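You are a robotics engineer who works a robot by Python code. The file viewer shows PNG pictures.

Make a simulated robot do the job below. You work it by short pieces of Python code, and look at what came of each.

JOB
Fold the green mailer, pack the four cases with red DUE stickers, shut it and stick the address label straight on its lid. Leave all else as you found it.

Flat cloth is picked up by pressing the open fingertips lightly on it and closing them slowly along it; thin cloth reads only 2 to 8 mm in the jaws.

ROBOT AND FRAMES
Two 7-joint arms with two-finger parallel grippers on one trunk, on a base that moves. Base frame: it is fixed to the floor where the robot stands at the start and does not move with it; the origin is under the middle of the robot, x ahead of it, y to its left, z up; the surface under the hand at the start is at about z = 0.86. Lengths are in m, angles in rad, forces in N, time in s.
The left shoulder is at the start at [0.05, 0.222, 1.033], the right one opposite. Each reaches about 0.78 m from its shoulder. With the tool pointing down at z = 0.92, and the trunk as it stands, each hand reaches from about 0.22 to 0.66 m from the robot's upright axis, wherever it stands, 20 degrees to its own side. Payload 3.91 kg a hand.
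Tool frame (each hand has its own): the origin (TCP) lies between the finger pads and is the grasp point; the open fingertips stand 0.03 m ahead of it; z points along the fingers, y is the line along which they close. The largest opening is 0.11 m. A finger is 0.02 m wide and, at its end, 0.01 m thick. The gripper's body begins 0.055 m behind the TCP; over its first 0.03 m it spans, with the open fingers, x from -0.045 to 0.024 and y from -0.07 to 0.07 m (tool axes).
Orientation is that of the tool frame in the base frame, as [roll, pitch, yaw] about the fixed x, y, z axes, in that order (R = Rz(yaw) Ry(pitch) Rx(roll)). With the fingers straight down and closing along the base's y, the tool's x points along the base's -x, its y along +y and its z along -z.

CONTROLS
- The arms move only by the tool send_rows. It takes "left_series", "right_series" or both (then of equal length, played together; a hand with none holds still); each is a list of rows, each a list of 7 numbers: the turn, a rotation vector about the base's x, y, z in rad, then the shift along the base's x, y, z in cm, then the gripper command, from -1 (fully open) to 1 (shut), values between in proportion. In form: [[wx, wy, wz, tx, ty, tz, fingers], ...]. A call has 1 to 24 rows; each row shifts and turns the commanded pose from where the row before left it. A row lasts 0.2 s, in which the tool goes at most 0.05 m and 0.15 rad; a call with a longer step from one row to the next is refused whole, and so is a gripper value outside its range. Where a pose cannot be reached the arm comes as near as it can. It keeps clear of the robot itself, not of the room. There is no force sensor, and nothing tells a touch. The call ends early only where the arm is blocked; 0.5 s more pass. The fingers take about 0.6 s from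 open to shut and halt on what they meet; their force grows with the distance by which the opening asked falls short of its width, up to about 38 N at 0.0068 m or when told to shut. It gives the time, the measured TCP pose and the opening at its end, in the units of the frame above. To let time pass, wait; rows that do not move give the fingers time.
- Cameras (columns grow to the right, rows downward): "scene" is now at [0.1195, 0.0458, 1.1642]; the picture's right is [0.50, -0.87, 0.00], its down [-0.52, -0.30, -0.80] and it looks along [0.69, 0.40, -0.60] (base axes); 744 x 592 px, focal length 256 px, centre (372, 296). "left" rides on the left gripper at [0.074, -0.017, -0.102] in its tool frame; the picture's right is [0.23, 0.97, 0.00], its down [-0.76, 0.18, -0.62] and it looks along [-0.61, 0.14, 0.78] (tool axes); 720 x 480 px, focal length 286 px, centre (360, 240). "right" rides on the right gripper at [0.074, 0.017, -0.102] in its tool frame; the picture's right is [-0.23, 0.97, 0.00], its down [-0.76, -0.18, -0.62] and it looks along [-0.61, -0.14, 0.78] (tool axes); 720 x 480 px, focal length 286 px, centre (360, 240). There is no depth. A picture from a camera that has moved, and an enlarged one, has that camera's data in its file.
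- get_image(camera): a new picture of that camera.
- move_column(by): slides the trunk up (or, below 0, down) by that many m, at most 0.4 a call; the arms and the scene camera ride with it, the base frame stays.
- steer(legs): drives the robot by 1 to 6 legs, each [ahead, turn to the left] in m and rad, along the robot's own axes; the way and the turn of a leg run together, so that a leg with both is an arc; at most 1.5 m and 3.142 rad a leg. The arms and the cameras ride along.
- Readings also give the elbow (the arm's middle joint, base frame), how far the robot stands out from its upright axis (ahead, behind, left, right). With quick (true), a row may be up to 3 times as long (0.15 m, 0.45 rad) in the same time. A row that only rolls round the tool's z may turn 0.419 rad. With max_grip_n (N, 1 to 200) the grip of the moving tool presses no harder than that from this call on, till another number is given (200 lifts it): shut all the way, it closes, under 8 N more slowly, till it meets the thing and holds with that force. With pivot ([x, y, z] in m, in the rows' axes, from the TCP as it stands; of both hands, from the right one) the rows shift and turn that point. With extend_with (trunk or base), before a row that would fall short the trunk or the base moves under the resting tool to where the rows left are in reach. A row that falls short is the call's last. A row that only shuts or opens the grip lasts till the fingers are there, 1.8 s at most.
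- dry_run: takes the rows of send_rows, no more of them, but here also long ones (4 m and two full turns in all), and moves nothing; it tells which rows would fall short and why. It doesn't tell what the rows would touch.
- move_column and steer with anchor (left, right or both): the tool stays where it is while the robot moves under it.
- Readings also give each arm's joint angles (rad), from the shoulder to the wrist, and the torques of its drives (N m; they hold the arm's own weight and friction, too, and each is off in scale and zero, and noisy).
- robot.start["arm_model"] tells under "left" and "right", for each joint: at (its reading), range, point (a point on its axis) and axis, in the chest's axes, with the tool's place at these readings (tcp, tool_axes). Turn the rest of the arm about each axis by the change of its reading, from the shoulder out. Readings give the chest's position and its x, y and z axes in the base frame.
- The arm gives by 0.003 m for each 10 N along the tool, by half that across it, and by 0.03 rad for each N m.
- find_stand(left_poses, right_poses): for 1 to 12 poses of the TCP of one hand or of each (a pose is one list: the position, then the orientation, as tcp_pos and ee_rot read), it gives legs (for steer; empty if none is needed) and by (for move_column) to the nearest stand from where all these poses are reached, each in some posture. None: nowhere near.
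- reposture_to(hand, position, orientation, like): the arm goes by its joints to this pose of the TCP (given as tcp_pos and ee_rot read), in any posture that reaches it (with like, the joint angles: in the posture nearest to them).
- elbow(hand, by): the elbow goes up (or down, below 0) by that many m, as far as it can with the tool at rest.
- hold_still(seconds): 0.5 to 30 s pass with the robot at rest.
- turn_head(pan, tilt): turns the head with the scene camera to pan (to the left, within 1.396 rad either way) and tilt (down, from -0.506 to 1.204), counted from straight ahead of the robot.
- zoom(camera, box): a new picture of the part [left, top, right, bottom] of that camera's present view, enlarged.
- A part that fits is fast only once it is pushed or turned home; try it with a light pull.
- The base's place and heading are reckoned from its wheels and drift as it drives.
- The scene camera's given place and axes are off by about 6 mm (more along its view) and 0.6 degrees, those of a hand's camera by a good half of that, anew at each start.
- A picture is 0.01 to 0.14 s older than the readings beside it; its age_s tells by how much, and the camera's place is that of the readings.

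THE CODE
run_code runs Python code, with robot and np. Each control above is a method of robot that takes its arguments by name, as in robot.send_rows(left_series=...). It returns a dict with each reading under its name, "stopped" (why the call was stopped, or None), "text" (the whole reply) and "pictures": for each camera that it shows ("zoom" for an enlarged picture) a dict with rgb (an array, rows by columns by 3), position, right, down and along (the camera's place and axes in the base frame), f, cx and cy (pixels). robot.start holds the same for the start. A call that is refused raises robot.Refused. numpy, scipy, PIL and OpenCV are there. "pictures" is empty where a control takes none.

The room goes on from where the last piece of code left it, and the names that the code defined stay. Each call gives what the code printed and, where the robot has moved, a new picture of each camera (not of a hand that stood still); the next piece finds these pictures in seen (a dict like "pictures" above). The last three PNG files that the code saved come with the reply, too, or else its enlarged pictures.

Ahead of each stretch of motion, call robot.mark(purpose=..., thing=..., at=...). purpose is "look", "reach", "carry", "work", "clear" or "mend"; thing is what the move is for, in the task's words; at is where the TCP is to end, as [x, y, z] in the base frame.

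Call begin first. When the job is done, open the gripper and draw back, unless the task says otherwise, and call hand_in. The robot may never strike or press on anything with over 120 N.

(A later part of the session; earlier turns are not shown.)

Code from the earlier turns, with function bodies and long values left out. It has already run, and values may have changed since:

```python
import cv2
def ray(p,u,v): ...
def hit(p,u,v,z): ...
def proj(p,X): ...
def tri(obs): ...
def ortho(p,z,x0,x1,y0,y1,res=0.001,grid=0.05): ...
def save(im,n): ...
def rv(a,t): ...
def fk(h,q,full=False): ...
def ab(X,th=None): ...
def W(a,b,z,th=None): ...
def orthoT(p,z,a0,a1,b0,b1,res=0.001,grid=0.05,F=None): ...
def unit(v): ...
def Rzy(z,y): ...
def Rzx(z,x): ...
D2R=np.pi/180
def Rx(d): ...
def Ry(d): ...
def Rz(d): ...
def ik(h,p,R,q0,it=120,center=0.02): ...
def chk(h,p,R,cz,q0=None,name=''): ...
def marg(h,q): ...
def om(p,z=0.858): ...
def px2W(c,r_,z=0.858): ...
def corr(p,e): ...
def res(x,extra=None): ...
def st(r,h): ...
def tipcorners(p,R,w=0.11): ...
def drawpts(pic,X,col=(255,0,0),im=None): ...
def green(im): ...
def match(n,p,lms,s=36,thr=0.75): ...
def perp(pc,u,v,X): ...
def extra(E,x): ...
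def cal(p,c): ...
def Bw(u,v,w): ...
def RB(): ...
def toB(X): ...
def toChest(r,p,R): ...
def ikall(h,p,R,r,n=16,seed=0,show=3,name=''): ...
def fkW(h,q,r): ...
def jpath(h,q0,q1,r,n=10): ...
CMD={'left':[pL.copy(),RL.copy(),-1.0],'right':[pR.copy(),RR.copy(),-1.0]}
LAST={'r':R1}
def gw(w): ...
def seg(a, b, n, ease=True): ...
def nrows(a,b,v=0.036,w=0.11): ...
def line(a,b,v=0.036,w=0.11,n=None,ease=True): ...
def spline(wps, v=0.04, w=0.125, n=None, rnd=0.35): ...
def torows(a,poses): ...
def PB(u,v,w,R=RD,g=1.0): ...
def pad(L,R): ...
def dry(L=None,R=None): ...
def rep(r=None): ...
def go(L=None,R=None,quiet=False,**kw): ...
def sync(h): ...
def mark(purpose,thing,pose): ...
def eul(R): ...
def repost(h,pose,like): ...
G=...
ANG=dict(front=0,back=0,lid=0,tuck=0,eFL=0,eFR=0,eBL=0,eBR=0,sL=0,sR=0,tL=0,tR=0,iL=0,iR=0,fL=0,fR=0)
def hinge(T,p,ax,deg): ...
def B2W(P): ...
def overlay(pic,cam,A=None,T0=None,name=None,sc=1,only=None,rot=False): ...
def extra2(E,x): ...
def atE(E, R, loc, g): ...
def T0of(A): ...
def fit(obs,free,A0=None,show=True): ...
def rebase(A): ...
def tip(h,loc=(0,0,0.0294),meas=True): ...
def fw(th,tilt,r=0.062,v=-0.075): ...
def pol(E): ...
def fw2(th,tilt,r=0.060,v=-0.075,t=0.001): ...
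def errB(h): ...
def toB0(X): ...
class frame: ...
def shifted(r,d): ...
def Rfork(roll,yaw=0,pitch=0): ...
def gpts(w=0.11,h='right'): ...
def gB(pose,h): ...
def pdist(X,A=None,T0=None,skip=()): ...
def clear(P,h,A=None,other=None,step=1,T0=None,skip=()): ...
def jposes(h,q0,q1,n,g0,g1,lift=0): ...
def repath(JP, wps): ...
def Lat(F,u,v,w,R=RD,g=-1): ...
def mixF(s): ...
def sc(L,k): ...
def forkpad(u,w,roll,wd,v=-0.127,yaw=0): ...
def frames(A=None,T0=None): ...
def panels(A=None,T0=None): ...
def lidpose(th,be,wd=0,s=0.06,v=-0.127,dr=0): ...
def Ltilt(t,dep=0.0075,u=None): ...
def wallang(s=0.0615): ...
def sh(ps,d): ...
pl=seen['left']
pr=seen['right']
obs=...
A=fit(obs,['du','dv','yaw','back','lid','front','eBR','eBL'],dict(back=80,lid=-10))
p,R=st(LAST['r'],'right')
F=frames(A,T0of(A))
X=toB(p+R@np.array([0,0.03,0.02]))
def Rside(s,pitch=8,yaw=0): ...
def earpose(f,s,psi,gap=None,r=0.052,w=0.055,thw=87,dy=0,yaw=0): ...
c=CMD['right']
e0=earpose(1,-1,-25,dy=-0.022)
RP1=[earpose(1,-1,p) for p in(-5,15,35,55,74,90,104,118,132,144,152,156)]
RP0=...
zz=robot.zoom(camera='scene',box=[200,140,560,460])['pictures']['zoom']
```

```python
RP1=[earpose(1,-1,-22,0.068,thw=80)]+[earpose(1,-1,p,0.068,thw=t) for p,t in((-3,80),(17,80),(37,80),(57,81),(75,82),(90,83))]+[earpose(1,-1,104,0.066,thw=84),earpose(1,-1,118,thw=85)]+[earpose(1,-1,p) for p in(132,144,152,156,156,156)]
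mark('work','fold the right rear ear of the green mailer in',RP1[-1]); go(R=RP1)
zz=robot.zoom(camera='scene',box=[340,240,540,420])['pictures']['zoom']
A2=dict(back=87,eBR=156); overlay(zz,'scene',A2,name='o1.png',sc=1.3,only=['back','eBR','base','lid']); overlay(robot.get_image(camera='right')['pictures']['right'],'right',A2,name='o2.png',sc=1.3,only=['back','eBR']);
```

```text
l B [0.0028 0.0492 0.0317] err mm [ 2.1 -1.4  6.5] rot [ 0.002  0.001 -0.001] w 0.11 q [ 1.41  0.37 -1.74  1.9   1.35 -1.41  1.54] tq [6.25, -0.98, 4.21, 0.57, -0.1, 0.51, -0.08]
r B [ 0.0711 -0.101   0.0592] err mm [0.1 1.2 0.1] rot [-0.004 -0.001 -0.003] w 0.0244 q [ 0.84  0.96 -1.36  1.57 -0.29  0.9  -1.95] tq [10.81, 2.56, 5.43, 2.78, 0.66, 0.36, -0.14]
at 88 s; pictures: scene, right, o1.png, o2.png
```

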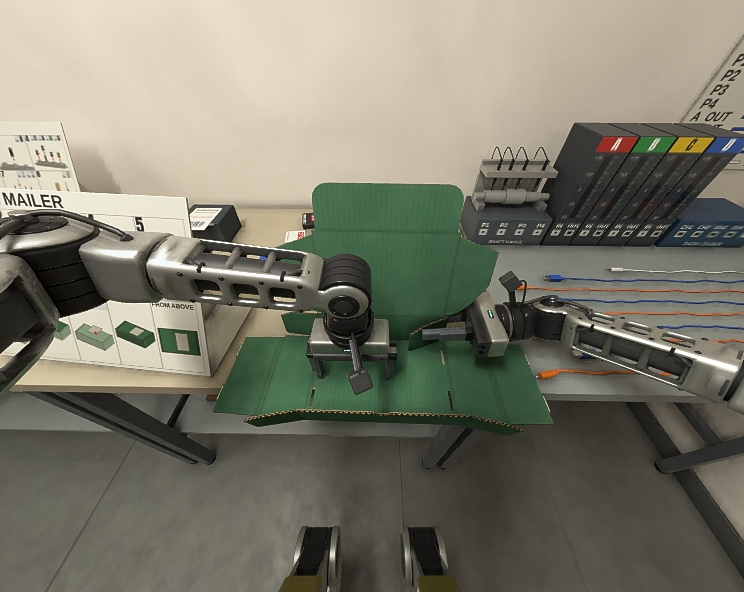

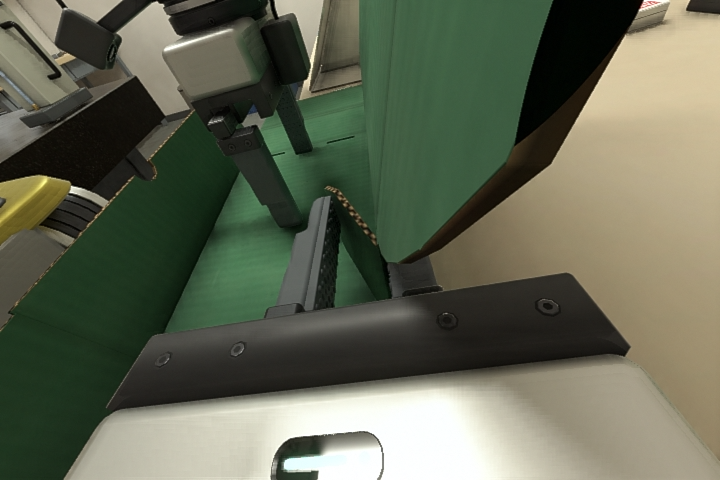

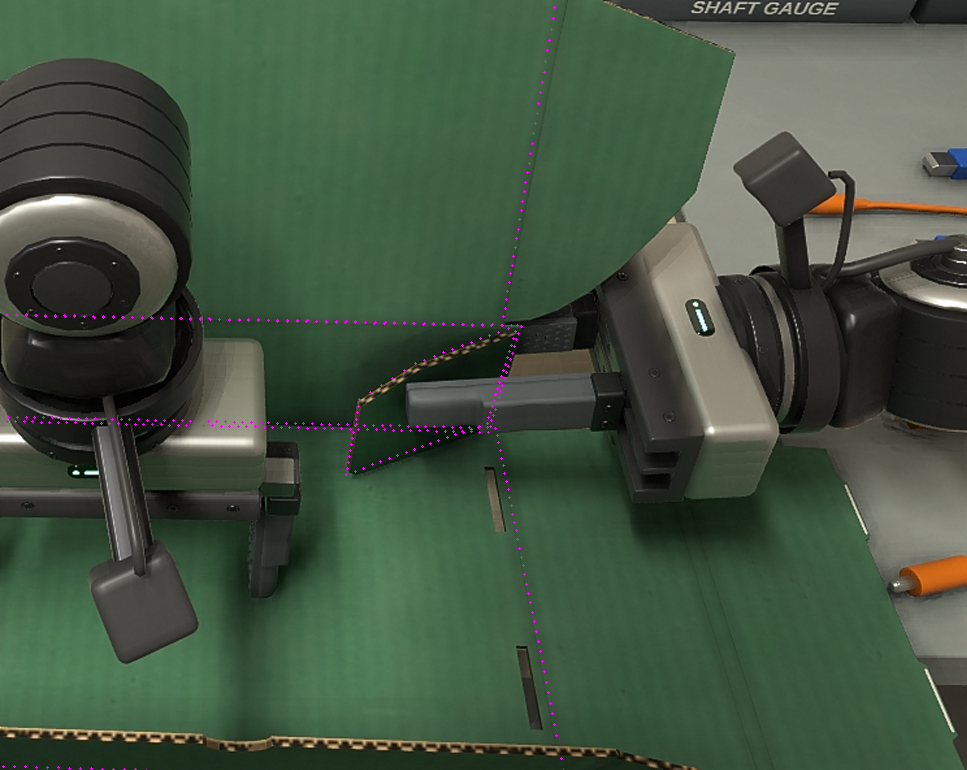

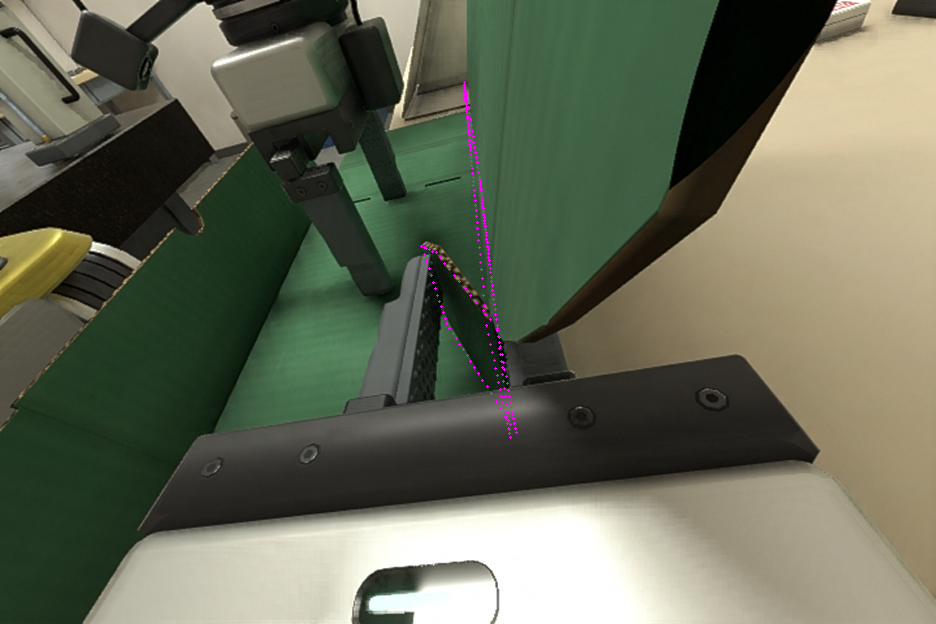

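```python
RP=[earpose(1,-1,p) for p in(148,135,120)]+[earpose(1,-1,102,0.056,thw=87),earpose(1,-1,85,0.056),earpose(1,-1,80,0.056,dy=-0.02),earpose(1,-1,80,0.056,dy=-0.042)]
mark('clear','right rear ear of the green mailer',RP[-1]); go(R=RP)
zz=robot.zoom(camera='scene',box=[340,240,540,420])['pictures']['zoom']
A2=dict(back=80,eBR=90); overlay(zz,'scene',A2,name='o1.png',sc=1.3,only=['back','eBR','base','lid']); overlay(robot.get_image(camera='right')['pictures']['right'],'right',A2,name='o2.png',sc=1.3,only=['back','eBR']);
```

```text
l B [0.0026 0.0488 0.0317] err mm [ 1.9 -1.7  6.5] rot [ 0.002  0.    -0.003] w 0.11 q [ 1.41  0.37 -1.74  1.9   1.35 -1.41  1.54] tq [6.35, -0.78, 4.05, 0.03, -0.12, 0.36, 0.06]
r B [ 0.0663 -0.2021  0.0605] err mm [ 0.4 -0.5  1.4] rot [-0.002 -0.004 -0.002] w 0.0556 q [ 0.82  1.11 -1.33  1.44 -0.23  1.18 -2.04] tq [9.5, 5.31, 5.37, 2.15, 0.75, 0.42, -0.06]
at 90 s; pictures: scene, right, o1.png, o2.png
```

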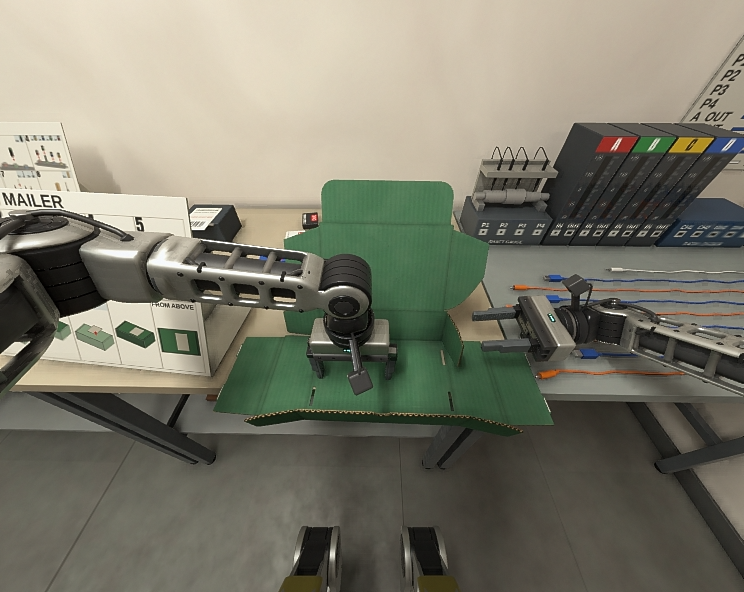

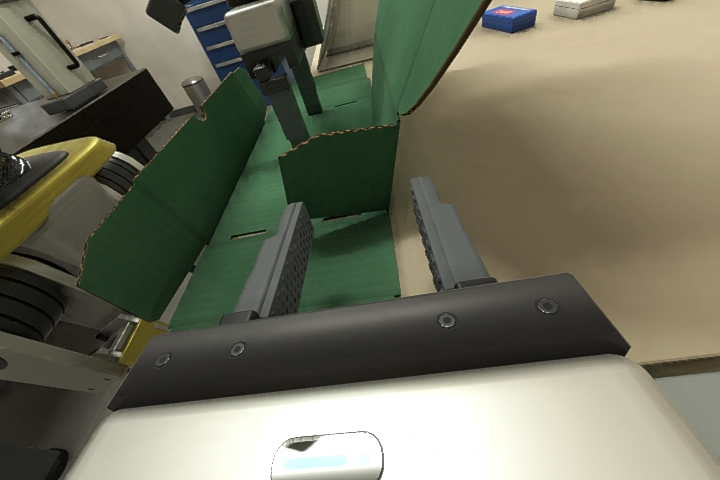

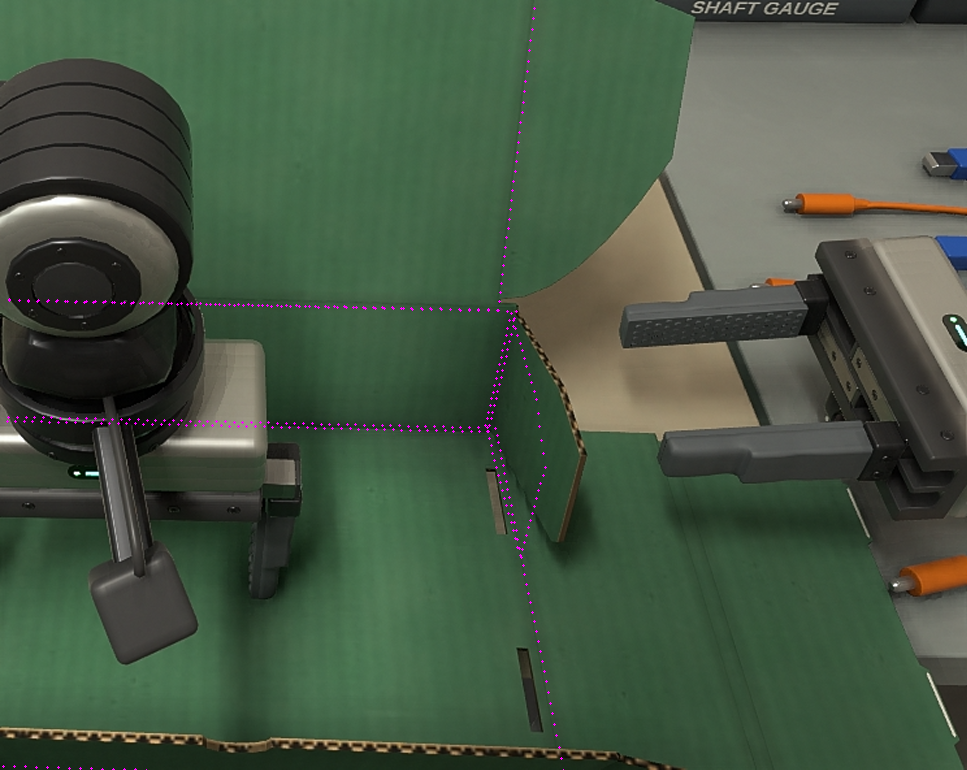

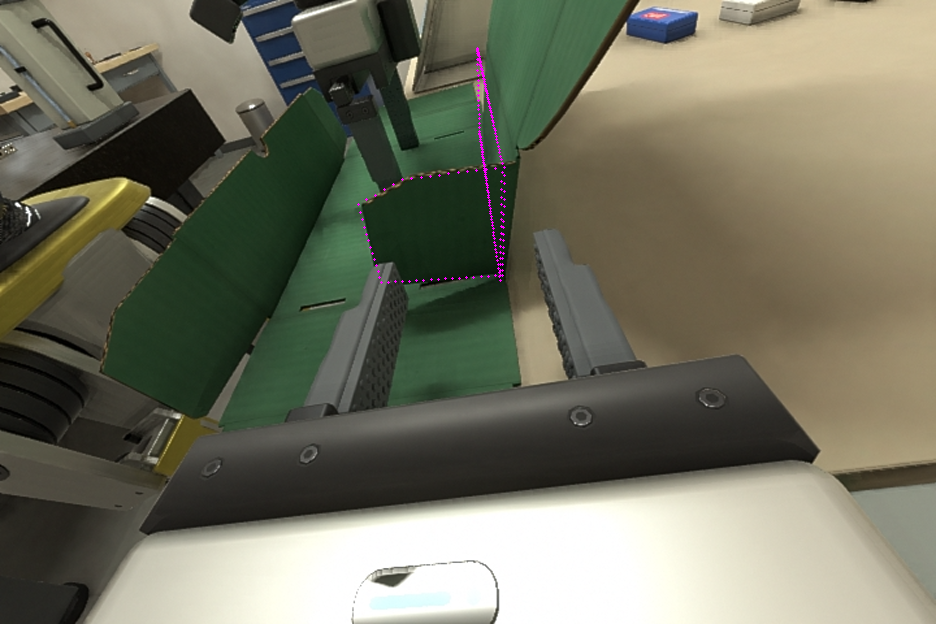

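```python
pr=seen['right']
A=fit([(zz,'scene',sc([('eBR',(.135,-.195,.0015),(583,453)),('eBR',(.0815,-.195,.0015),(563,541)),('back',(.1525,-.12,.003),(515,305)),('base',(.058,-.117),(490,469)),('base',(.026,-.117),(502,533)),('base',(-.026,-.117),(522,649)),('base',(-.058,-.117),(537,731))],1.3)),(pr,'right',[('eBR',(.135,-.195,0),(280,156)),('back',(.1525,-.12,0),(398,121))])],['du','dv','back','eBR'],dict(back=78,eBR=78)); rebase(A)
RP=[earpose(1,-1,80,0.066,thw=82,dy=-0.02),earpose(1,-1,84,0.068,thw=82),earpose(1,-1,102,0.066,thw=84),earpose(1,-1,118,thw=85)]+[earpose(1,-1,p,r=0.05) for p in(133,147,158,167,173)]
mark('work','fold the right rear ear of the green mailer in',RP[-1]); go(R=RP)
LAST['r']=robot.hold_still(seconds=3.5); rep()
RP=[earpose(1,-1,p,r=0.05) for p in(164,150,135,120)]+[earpose(1,-1,102,0.056,thw=87),earpose(1,-1,85,0.056),earpose(1,-1,80,0.056,dy=-0.02),sh(earpose(1,-1,80,0.056,dy=-0.042),[-0.01,0,0])]
mark('clear','right rear ear of the green mailer',RP[-1]); go(R=RP)
zz=robot.zoom(camera='scene',box=[340,240,540,420])['pictures']['zoom']
A2=dict(back=78,eBR=92); overlay(zz,'scene',A2,name='o1.png',sc=1.3,only=['back','eBR','base','lid']);
```

```text
{'du': -2.5, 'dv': 0.0, 'back': 74.0, 'eBR': 79.6} res mm [2.9 2.5 1.  0.4 0.5 0.4 0.5 3.5 3.2]
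l B [0.0052 0.0489 0.0317] err mm [ 2.1 -1.5  6.5] rot [ 0.002  0.    -0.001] w 0.11 q [ 1.41  0.37 -1.74  1.9   1.35 -1.41  1.54] tq [6.17, -1.07, 4.53, 0.69, -0.04, 0.58, 0.02]
r B [ 0.0789 -0.1005  0.0598] err mm [ 0.4 -0.9  0.7] rot [-0.001 -0.004 -0.001] w 0.0098 q [ 0.86  0.95 -1.36  1.54 -0.29  0.91 -1.95] tq [10.84, 0.2, 4.59, 3.46, 0.49, 0.12, -0.11]
l B [0.0052 0.049  0.0317] err mm [ 2.1 -1.5  6.5] rot [ 0.002  0.001 -0.001] w 0.11 q [ 1.41  0.37 -1.74  1.9   1.35 -1.41  1.54] tq [6.23, -0.89, 4.4, 0.64, -0.01, 0.58, -0.05]
r B [ 0.0795 -0.1001  0.0597] err mm [ 0.9 -0.5  0.6] rot [-0.002 -0.004 -0.002] w 0.0097 q [ 0.86  0.95 -1.36  1.54 -0.29  0.91 -1.95] tq [10.54, 0.93, 4.71, 3.54, 0.51, 0.05, -0.16]
l B [0.005  0.0487 0.0317] err mm [ 1.9 -1.8  6.5] rot [-0.001  0.001 -0.004] w 0.11 q [ 1.41  0.37 -1.74  1.9   1.35 -1.41  1.54] tq [6.56, -0.6, 4.07, 0.22, -0.03, 0.29, 0.11]
r B [ 0.0579 -0.2008  0.0597] err mm [2.  0.8 0.6] rot [-0.    -0.005  0.004] w 0.0557 q [ 0.77  1.14 -1.3   1.48 -0.24  1.16 -2.04] tq [9.01, 5.57, 5.06, 1.99, 0.75, 0.48, -0.15]
at 97 s; pictures: scene, right, o1.png
```

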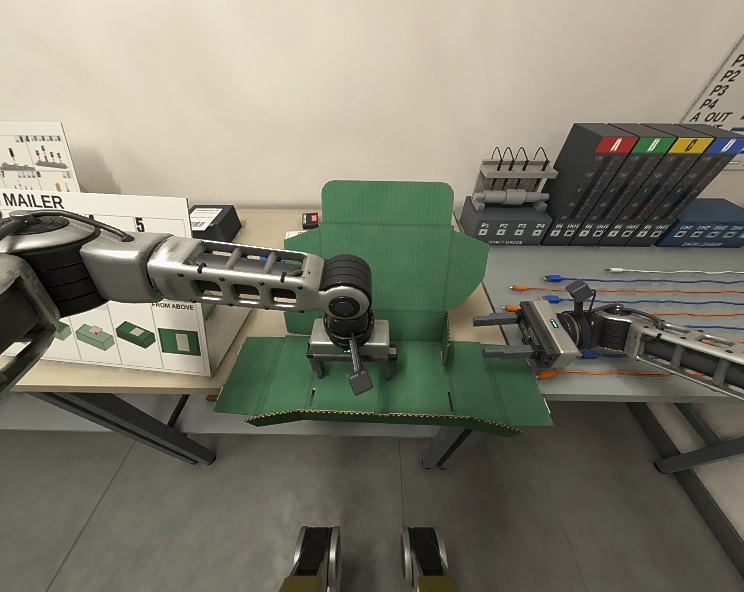

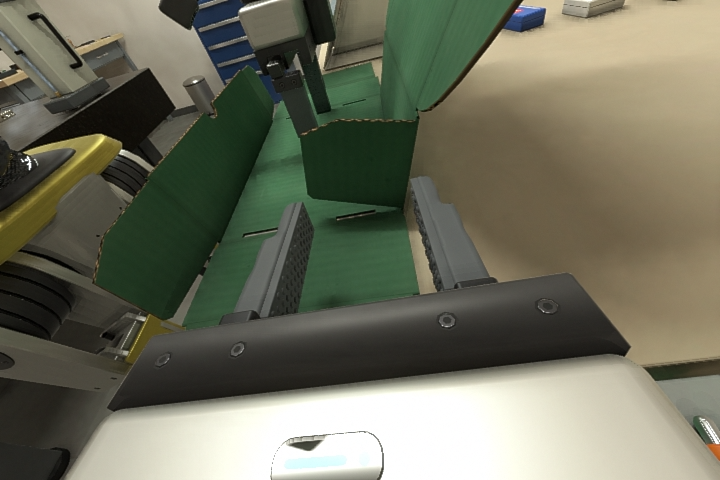

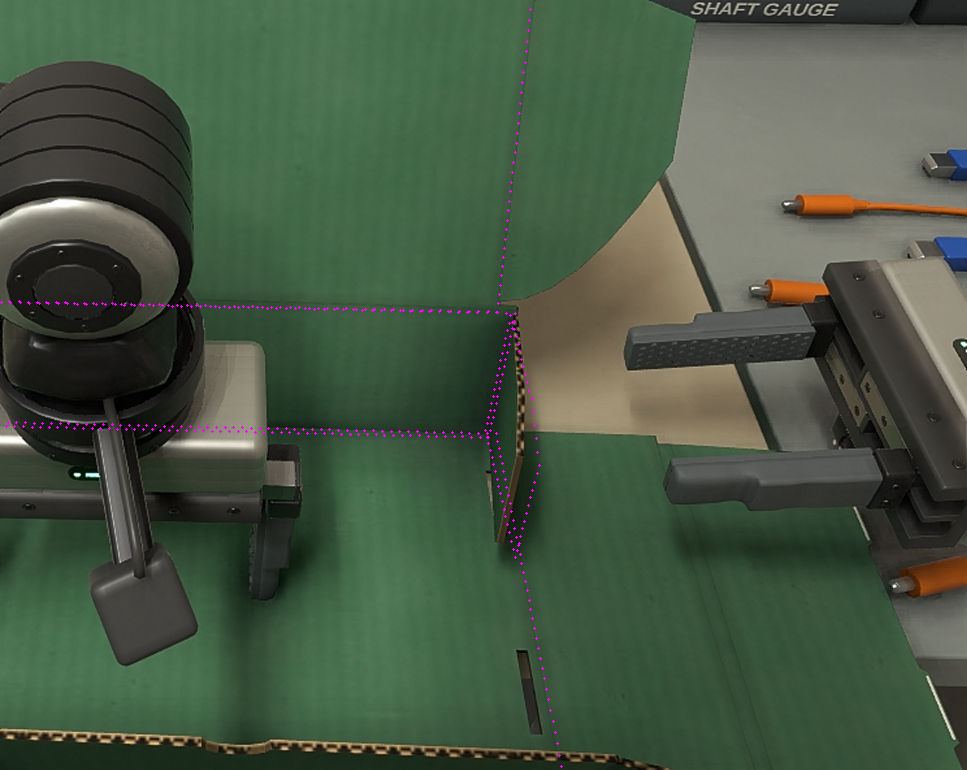

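```python
z2_=robot.zoom(camera='scene',box=[200,140,560,460])['pictures']['zoom']; pr=seen['right']; pl=robot.get_image(camera='left')['pictures']['left']
save(cv2.resize(z2_['rgb'],None,fx=1.6,fy=1.6,interpolation=cv2.INTER_CUBIC),'o1.png'); save(pl['rgb'],'o2.png')
```

```text
at 97 s; pictures: o1.png, o2.png
```

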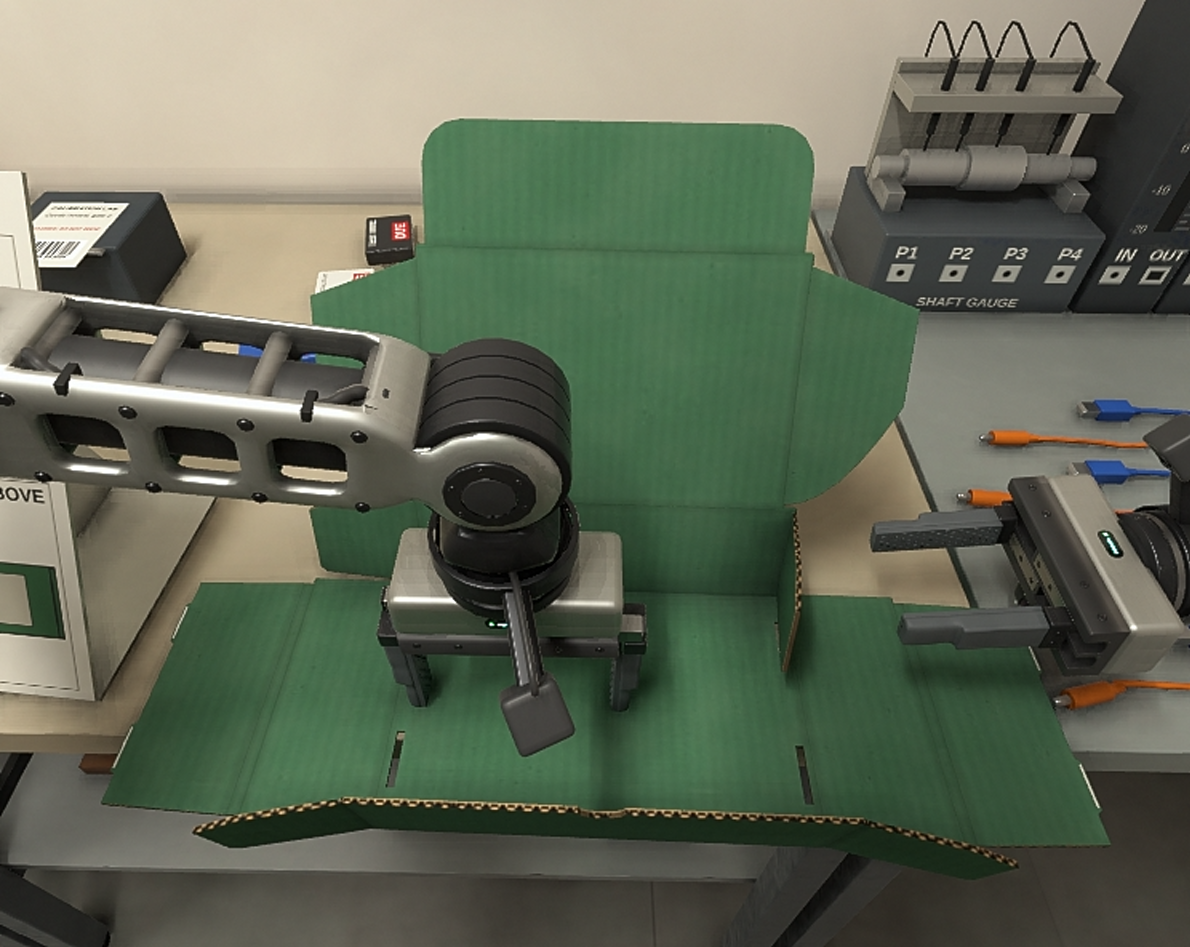

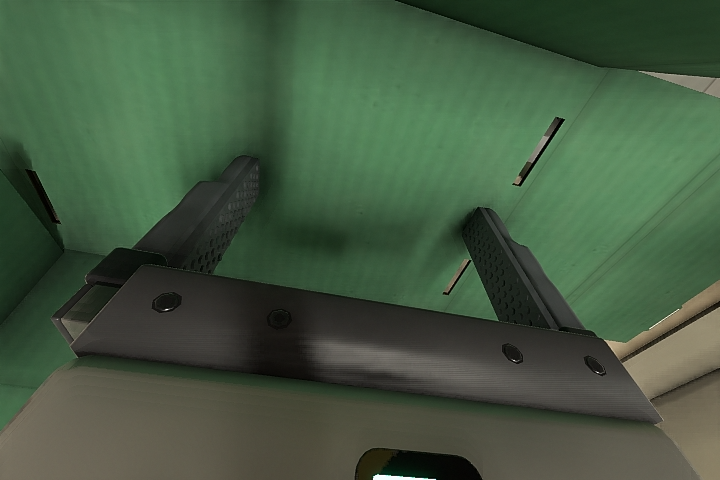

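```python
def sc(L,k): return [(n,l,((uv[0]+0.5)/k-0.5,(uv[1]+0.5)/k-0.5)) for n,l,uv in L]
obs=[(z2_,'scene',sc([('iL',(-.0735,.2745),(102,803)),('iL',(.0735,.2745),(201,583)),('iR',(-.0735,-.2745),(1110,844)),('lid',(.3065,-.112),(812,254)),('lid',(.3065,.112),(416,244)),('fR',(.279,-.176),(918,310)),('fL',(.279,.176),(311,296)),('back',(.1525,-.12),(796,506)),('eBR',(.135,-.195,.0015),(798,606)),('eBR',(.0815,-.195,.0015),(785,674)),('front',(-.1525,.011,.0015),(580,810)),('front',(-.1525,-.011,.0015),(627,812)),('front',(-.1525,-.12,.0015),(867,821)),('front',(-.1525,.12,.0015),(343,800)),('eFR',(-.135,-.195,.0015),(1017,864)),('eFL',(-.135,.195,.0015),(193,831)),('base',(-.026,-.117),(799,746)),('base',(-.058,-.117),(810,803))],1.6)),
(pl,'left',[('base',(.026,-.117),(30,170)),('base',(.058,-.117),(57,223)),('base',(-.058,.117),(560,119)),('base',(-.026,.117),(517,185)),('base',(.026,.117),(467,260)),('base',(.058,.117),(446,294))]),
(pr,'right',[('eBR',(.135,-.195,0),(300,136)),('back',(.1525,-.12,0),(418,117)),('eFR',(-.135,-.195,.0015),(95,279))])]
A=fit(obs,['du','dv','yaw','back','lid','front','eBR','eFR','eFL'],dict(eBR=97)); rebase(A)
overlay(z2_,'scene',name='o1.png',sc=1.3); overlay(pr,'right',name='o2.png',sc=1.3);
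```

```text
{'du': 2.0, 'dv': 0.3, 'yaw': -0.7, 'back': 74.6, 'lid': -11.3, 'front': 79.4, 'eBR': 98.1, 'eFR': -9.5, 'eFL': -10.2} res mm [0.2 0.7 0.8 0.3 1.1 2.  2.2 1.4 0.4 0.7 1.2 0.9 1.4 0.2 0.7 0.  0.5 1.2 1.7 1.8 2.2 2.3 2.1 2.3 1.5 1.9 5. ]
at 97 s; pictures: o1.png, o2.png
```

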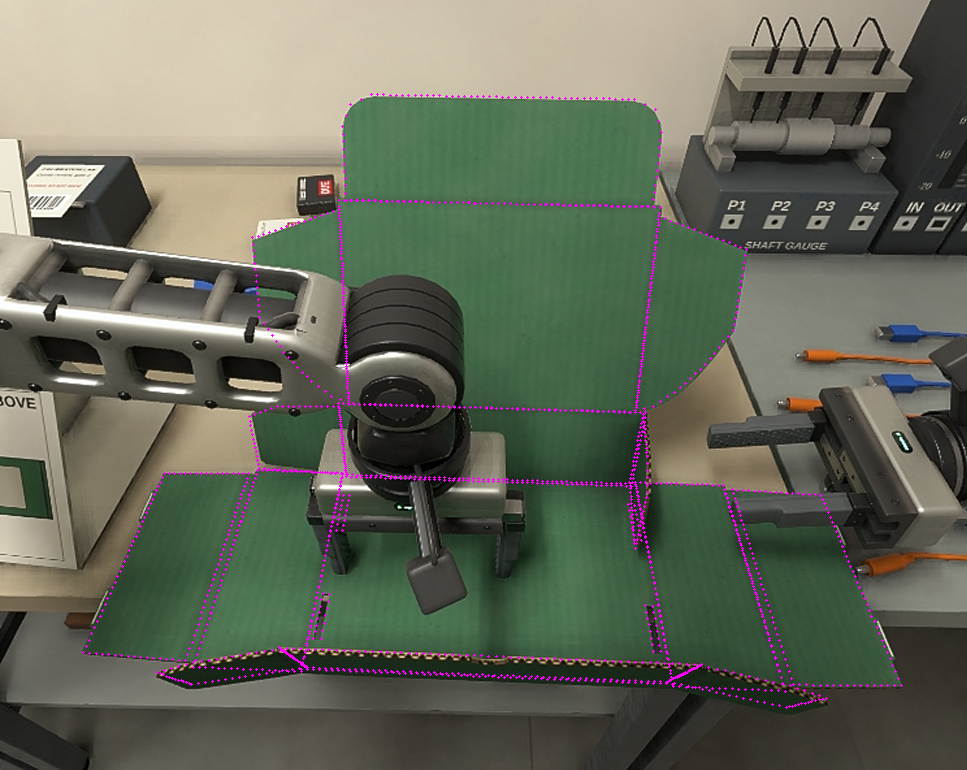

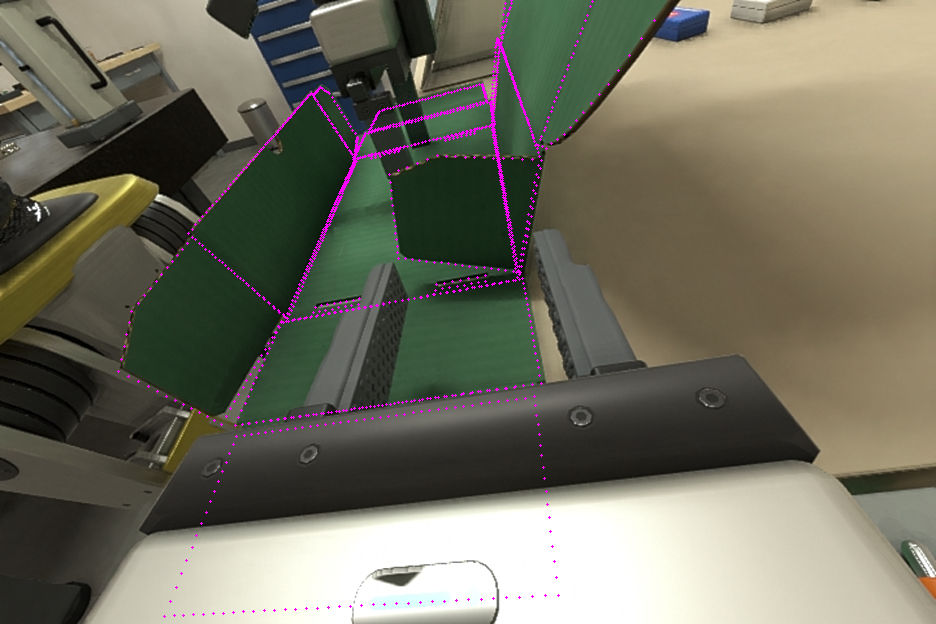

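```python
c=CMD['right']; th0,be0=ANG['back'],ANG['back']+ANG['lid']
def withg(ps,wd): return [ps[0],ps[1],gw(wd)]
a=withg(lidpose(th0,be0,s=0.07,v=-0.222),0.045); b=withg(lidpose(th0,be0,s=0.07,v=-0.135),0.035)
RP0=spline([c,PB(0.085,-0.222,0.095,Rside(-1,4),gw(0.05)),a,b],v=0.035,rnd=0.3)+[withg(b,0)]
RP1=[lidpose(t,be,s=0.07,v=-0.135) for t,be in((77,68),(80,75),(83,82),(86,89),(88,94),(89,97),(89,97))]
clear(RP0,'right'); dry(R=RP0+RP1)
```

```text
0 [ 0.07  -0.211  0.076] minw 0.037 (0.034, 'iR', array([ 0.048, -0.271,  0.037])) 
1 [ 0.086 -0.22   0.095] minw 0.053 (0.029, 'fR', array([ 0.12 , -0.19 ,  0.102])) 
2 [ 0.097 -0.222  0.106] minw 0.061 (0.026, 'fR', array([ 0.122, -0.192,  0.111])) 
3 [ 0.108 -0.222  0.115] minw 0.067 (0.022, 'fR', array([ 0.133, -0.193,  0.119])) 
4 [ 0.119 -0.222  0.125] minw 0.075 (0.022, 'fR', array([ 0.144, -0.193,  0.127])) 
5 [ 0.127 -0.216  0.133] minw 0.077 (0.023, 'fR', array([ 0.153, -0.187,  0.133])) 
6 [ 0.13  -0.187  0.135] minw 0.079 (0.019, 'fR', array([ 0.153, -0.158,  0.136])) 
7 [ 0.13  -0.159  0.135] minw 0.079 (0.017, 'fR', array([ 0.109, -0.129,  0.136])) 
8 [ 0.13  -0.135  0.135] minw 0.079 (0.015, 'fR', array([ 0.14 , -0.191,  0.155])) 
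9 [ 0.13  -0.135  0.135] minw 0.079 (0.0, 'lid', array([ 0.126, -0.105,  0.127])) 
every row is in reach
at 97 s; pictures: scene
```

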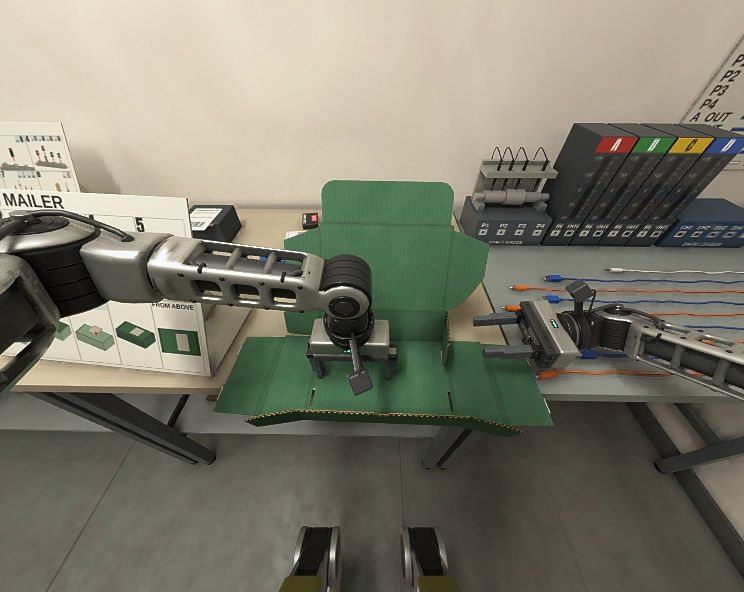

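```python
mark('reach','lid of the green mailer',RP0[-1]); go(R=RP0,quiet=True)
mark('work','stand the back wall and lid upright',RP1[-1]); go(R=RP1)
e=RP1[-1]; P=[withg(sh(e,[0.006,0,0]),0.03),withg(sh(e,[0.008,-0.02,0]),0.062),withg(sh(e,[0.008,-0.05,0]),0.062),withg(sh(e,[0.0,-0.08,-0.003]),0.062)]
mark('clear','lid of the green mailer',P[-1]); go(R=P)
z2_=robot.zoom(camera='scene',box=[200,140,560,460])['pictures']['zoom']; pr=robot.get_image(camera='right')['pictures']['right']
A2=dict(back=82,lid=8); overlay(z2_,'scene',A2,name='o1.png',sc=1.6); overlay(pr,'right',A2,name='o2.png',sc=1.3);
```

```text
l B [0.0027 0.0485 0.0317] err mm [ 2.3 -1.7  6.5] rot [0.001 0.    0.001] w 0.11 q [ 1.41  0.37 -1.74  1.9   1.35 -1.41  1.54] tq [6.11, -0.17, 3.63, 0.74, 0.24, 0.16, -0.08]
r B [ 0.0717 -0.1341  0.1443] err mm [ 0.5  0.9 -0.7] rot [ 0.002  0.006 -0.001] w 0.0025 q [ 0.8   1.09 -1.19  1.67 -0.15  1.01 -2.04] tq [10.84, 4.82, 6.88, 1.4, 0.95, 0.29, -0.42]
l B [0.0027 0.0484 0.0317] err mm [ 2.3 -1.8  6.5] rot [-0.001 -0.    -0.002] w 0.11 q [ 1.41  0.37 -1.74  1.9   1.35 -1.4   1.54] tq [6.26, -0.37, 3.77, 0.92, 0.31, 0.19, -0.01]
r B [ 0.074  -0.2134  0.1426] err mm [2.7 1.6 0.6] rot [ 0.002 -0.003 -0.002] w 0.0623 q [ 0.79  1.19 -1.18  1.52 -0.1   1.25 -2.08] tq [10.11, 5.16, 5.51, 1.83, 0.76, 0.29, -0.09]
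at 104 s; pictures: scene, right, o1.png, o2.png
```

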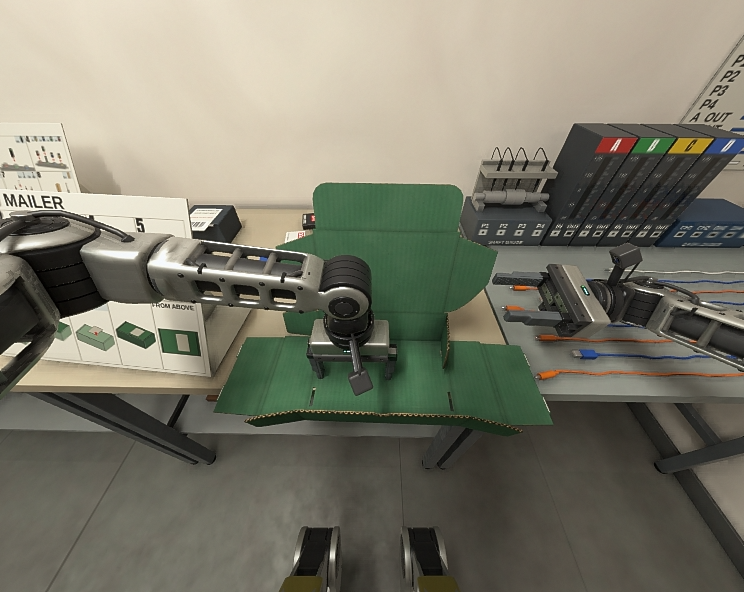

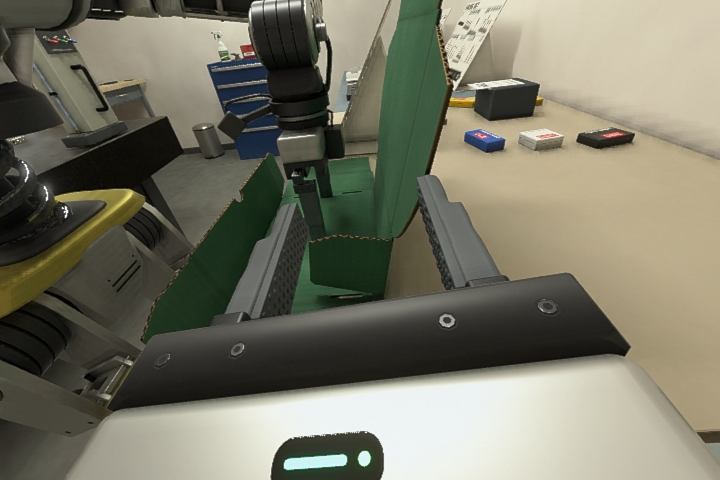

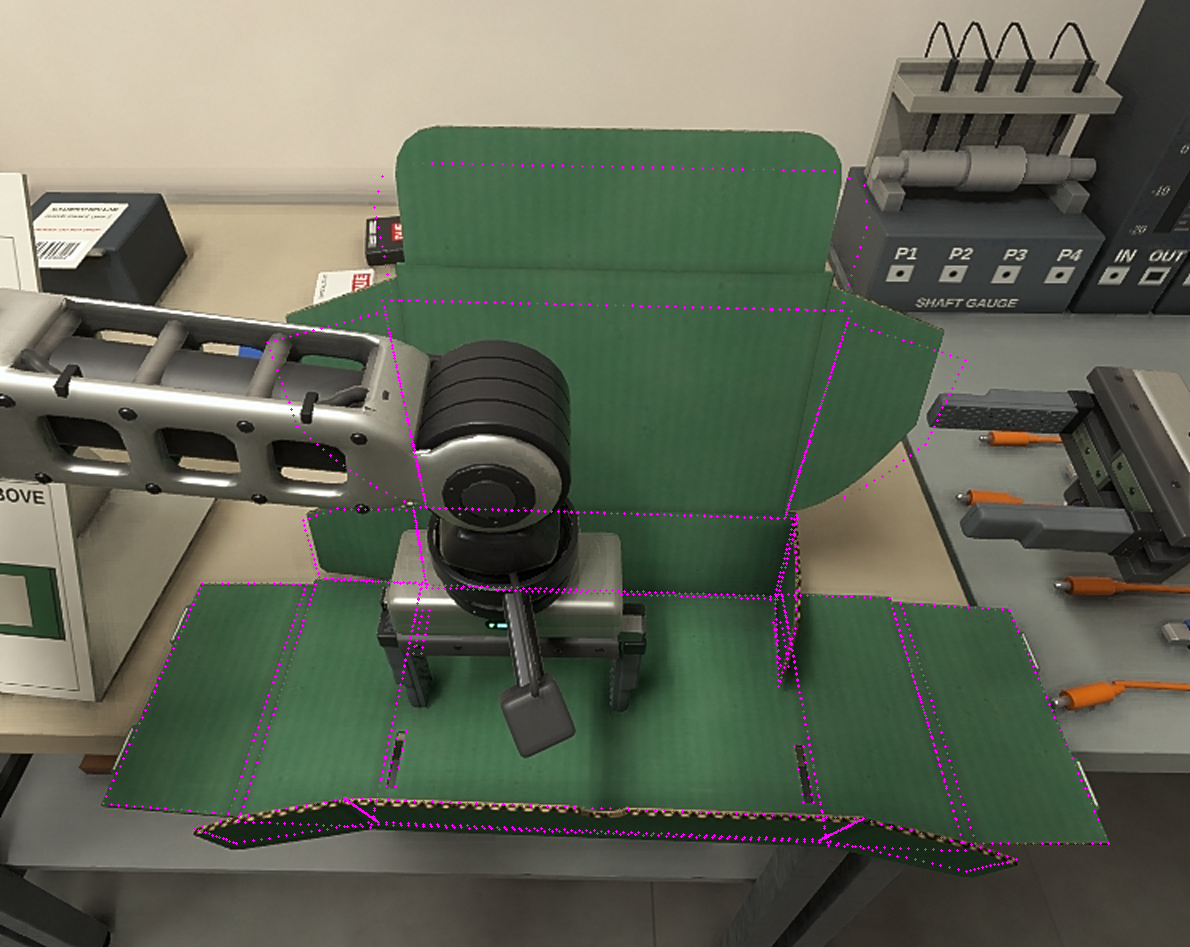

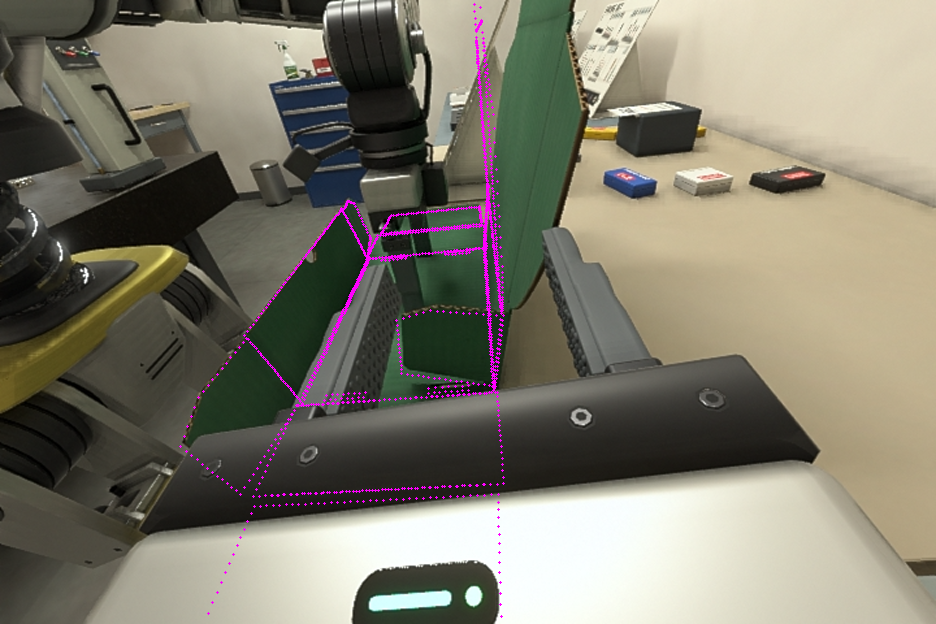

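```python
ANG['back']=79; ANG['lid']=0
c=CMD['right']
RP0=spline([c,PB(-0.04,-0.232,0.125,Rside(-1,6),gw(0.066)),PB(-0.13,-0.238,0.095,Rside(-1,8),gw(0.068)),PB(-0.16,-0.225,0.065,Rside(-1,8),gw(0.068)),earpose(-1,-1,-30,0.068,thw=80,r=0.056)],v=0.038,rnd=0.3)
RP1=[earpose(-1,-1,p,0.068,thw=t) for p,t in((-10,80),(12,80),(34,80),(55,81),(74,82),(90,83))]+[earpose(-1,-1,104,0.066,thw=84),earpose(-1,-1,118,thw=85)]+[earpose(-1,-1,p,r=0.05) for p in(133,147,158,167,173)]
clear(RP0,'right',step=2); clear(RP0[-3:],'right'); clear(RP1[-1:],'right',dict(front=87),skip=('eFR','front'),other=[CMD['left']]); dry(R=RP0+RP1)
```

```text
0 [ 0.046 -0.219  0.138] minw 0.091 (0.023, 'fR', array([ 0.088, -0.189,  0.132])) 
2 [-0.014 -0.228  0.129] minw 0.087 (0.071, 'eFR', array([-0.055, -0.199,  0.116])) 
4 [-0.079 -0.235  0.112] minw 0.074 (0.046, 'eFR', array([-0.113, -0.207,  0.098])) 
6 [-0.139 -0.234  0.085] minw 0.048 (0.02, 'eFR', array([-0.096, -0.206,  0.071])) 
8 [-0.16  -0.197  0.059] minw 0.022 (0.01, 'eFR', array([-0.111, -0.193,  0.048])) 
0 [-0.139 -0.234  0.085] minw 0.048 (0.02, 'eFR', array([-0.096, -0.206,  0.071])) 
1 [-0.157 -0.22   0.067] minw 0.030 (0.011, 'eFR', array([-0.114, -0.192,  0.053])) 
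2 [-0.16  -0.197  0.059] minw 0.022 (0.01, 'eFR', array([-0.111, -0.193,  0.048])) 
0 [-0.079 -0.1    0.059] minw 0.022 (0.019, 'sR', array([-0.057, -0.16 ,  0.022])) hand 0.067
every row is in reach
at 104 s; pictures: scene
```

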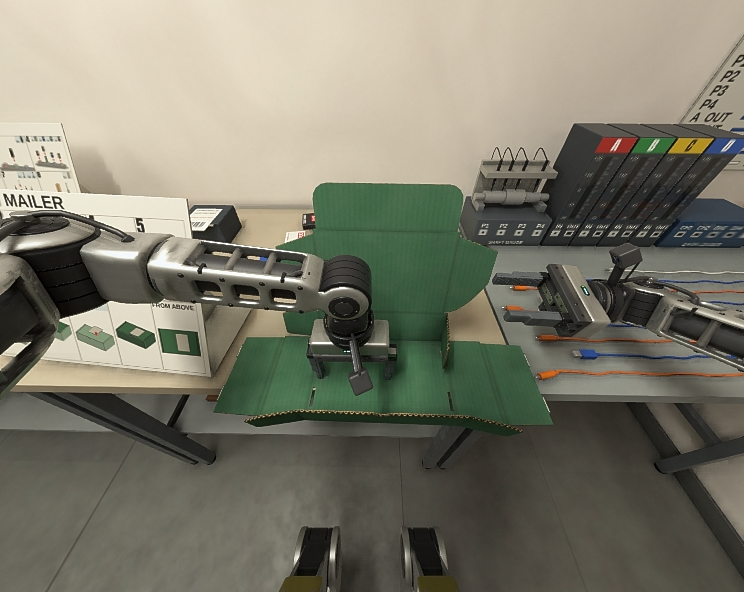

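```python
mark('reach','right front ear of the green mailer',RP0[-1]); go(R=RP0,quiet=True)
mark('work','fold the right front ear of the green mailer in',RP1[-1]); go(R=RP1)
LAST['r']=robot.hold_still(seconds=3.0)
RP=[earpose(-1,-1,p,r=0.05) for p in(164,150,135,120)]+[earpose(-1,-1,102,0.056,thw=87),earpose(-1,-1,85,0.056),earpose(-1,-1,80,0.056,dy=-0.02),earpose(-1,-1,80,0.056,dy=-0.045)]
mark('clear','right front ear of the green mailer',RP[-1]); go(R=RP)
zz=robot.zoom(camera='scene',box=[360,280,580,460])['pictures']['zoom']; pr=robot.get_image(camera='right')['pictures']['right']
A2=dict(eFR=97); overlay(zz,'scene',A2,name='o1.png',sc=1.3); overlay(pr,'right',A2,name='o2.png',sc=1.3);
```

```text
l B [0.0026 0.0489 0.0317] err mm [ 2.2 -1.2  6.5] rot [ 0.001  0.    -0.007] w 0.1099 q [ 1.41  0.37 -1.74  1.9   1.35 -1.4   1.53] tq [6.41, -0.64, 3.95, 0.73, 0.25, 0.3, 0.16]
r B [-0.077  -0.0995  0.0593] err mm [1.5 0.2 0.2] rot [-0.002 -0.007 -0.003] w 0.0103 q [ 0.59  1.27 -1.41  2.09 -0.19  0.63 -2.26] tq [5.8, 4.42, 2.92, 4.04, 0.27, 0.84, 0.0]
l B [0.0026 0.0488 0.0317] err mm [ 2.2 -1.3  6.5] rot [ 0.001  0.    -0.005] w 0.1099 q [ 1.41  0.37 -1.74  1.9   1.35 -1.4   1.53] tq [6.26, -0.72, 3.92, 0.56, 0.28, 0.34, 0.1]
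r B [-0.0656 -0.2026  0.0589] err mm [ 0.3  2.  -0.2] rot [-0.    -0.002  0.002] w 0.056 q [ 0.55  1.45 -1.36  1.9  -0.12  1.   -2.33] tq [5.0, 7.1, 3.71, 2.72, 0.53, 0.57, -0.15]
at 115 s; pictures: scene, right, o1.png, o2.png
```

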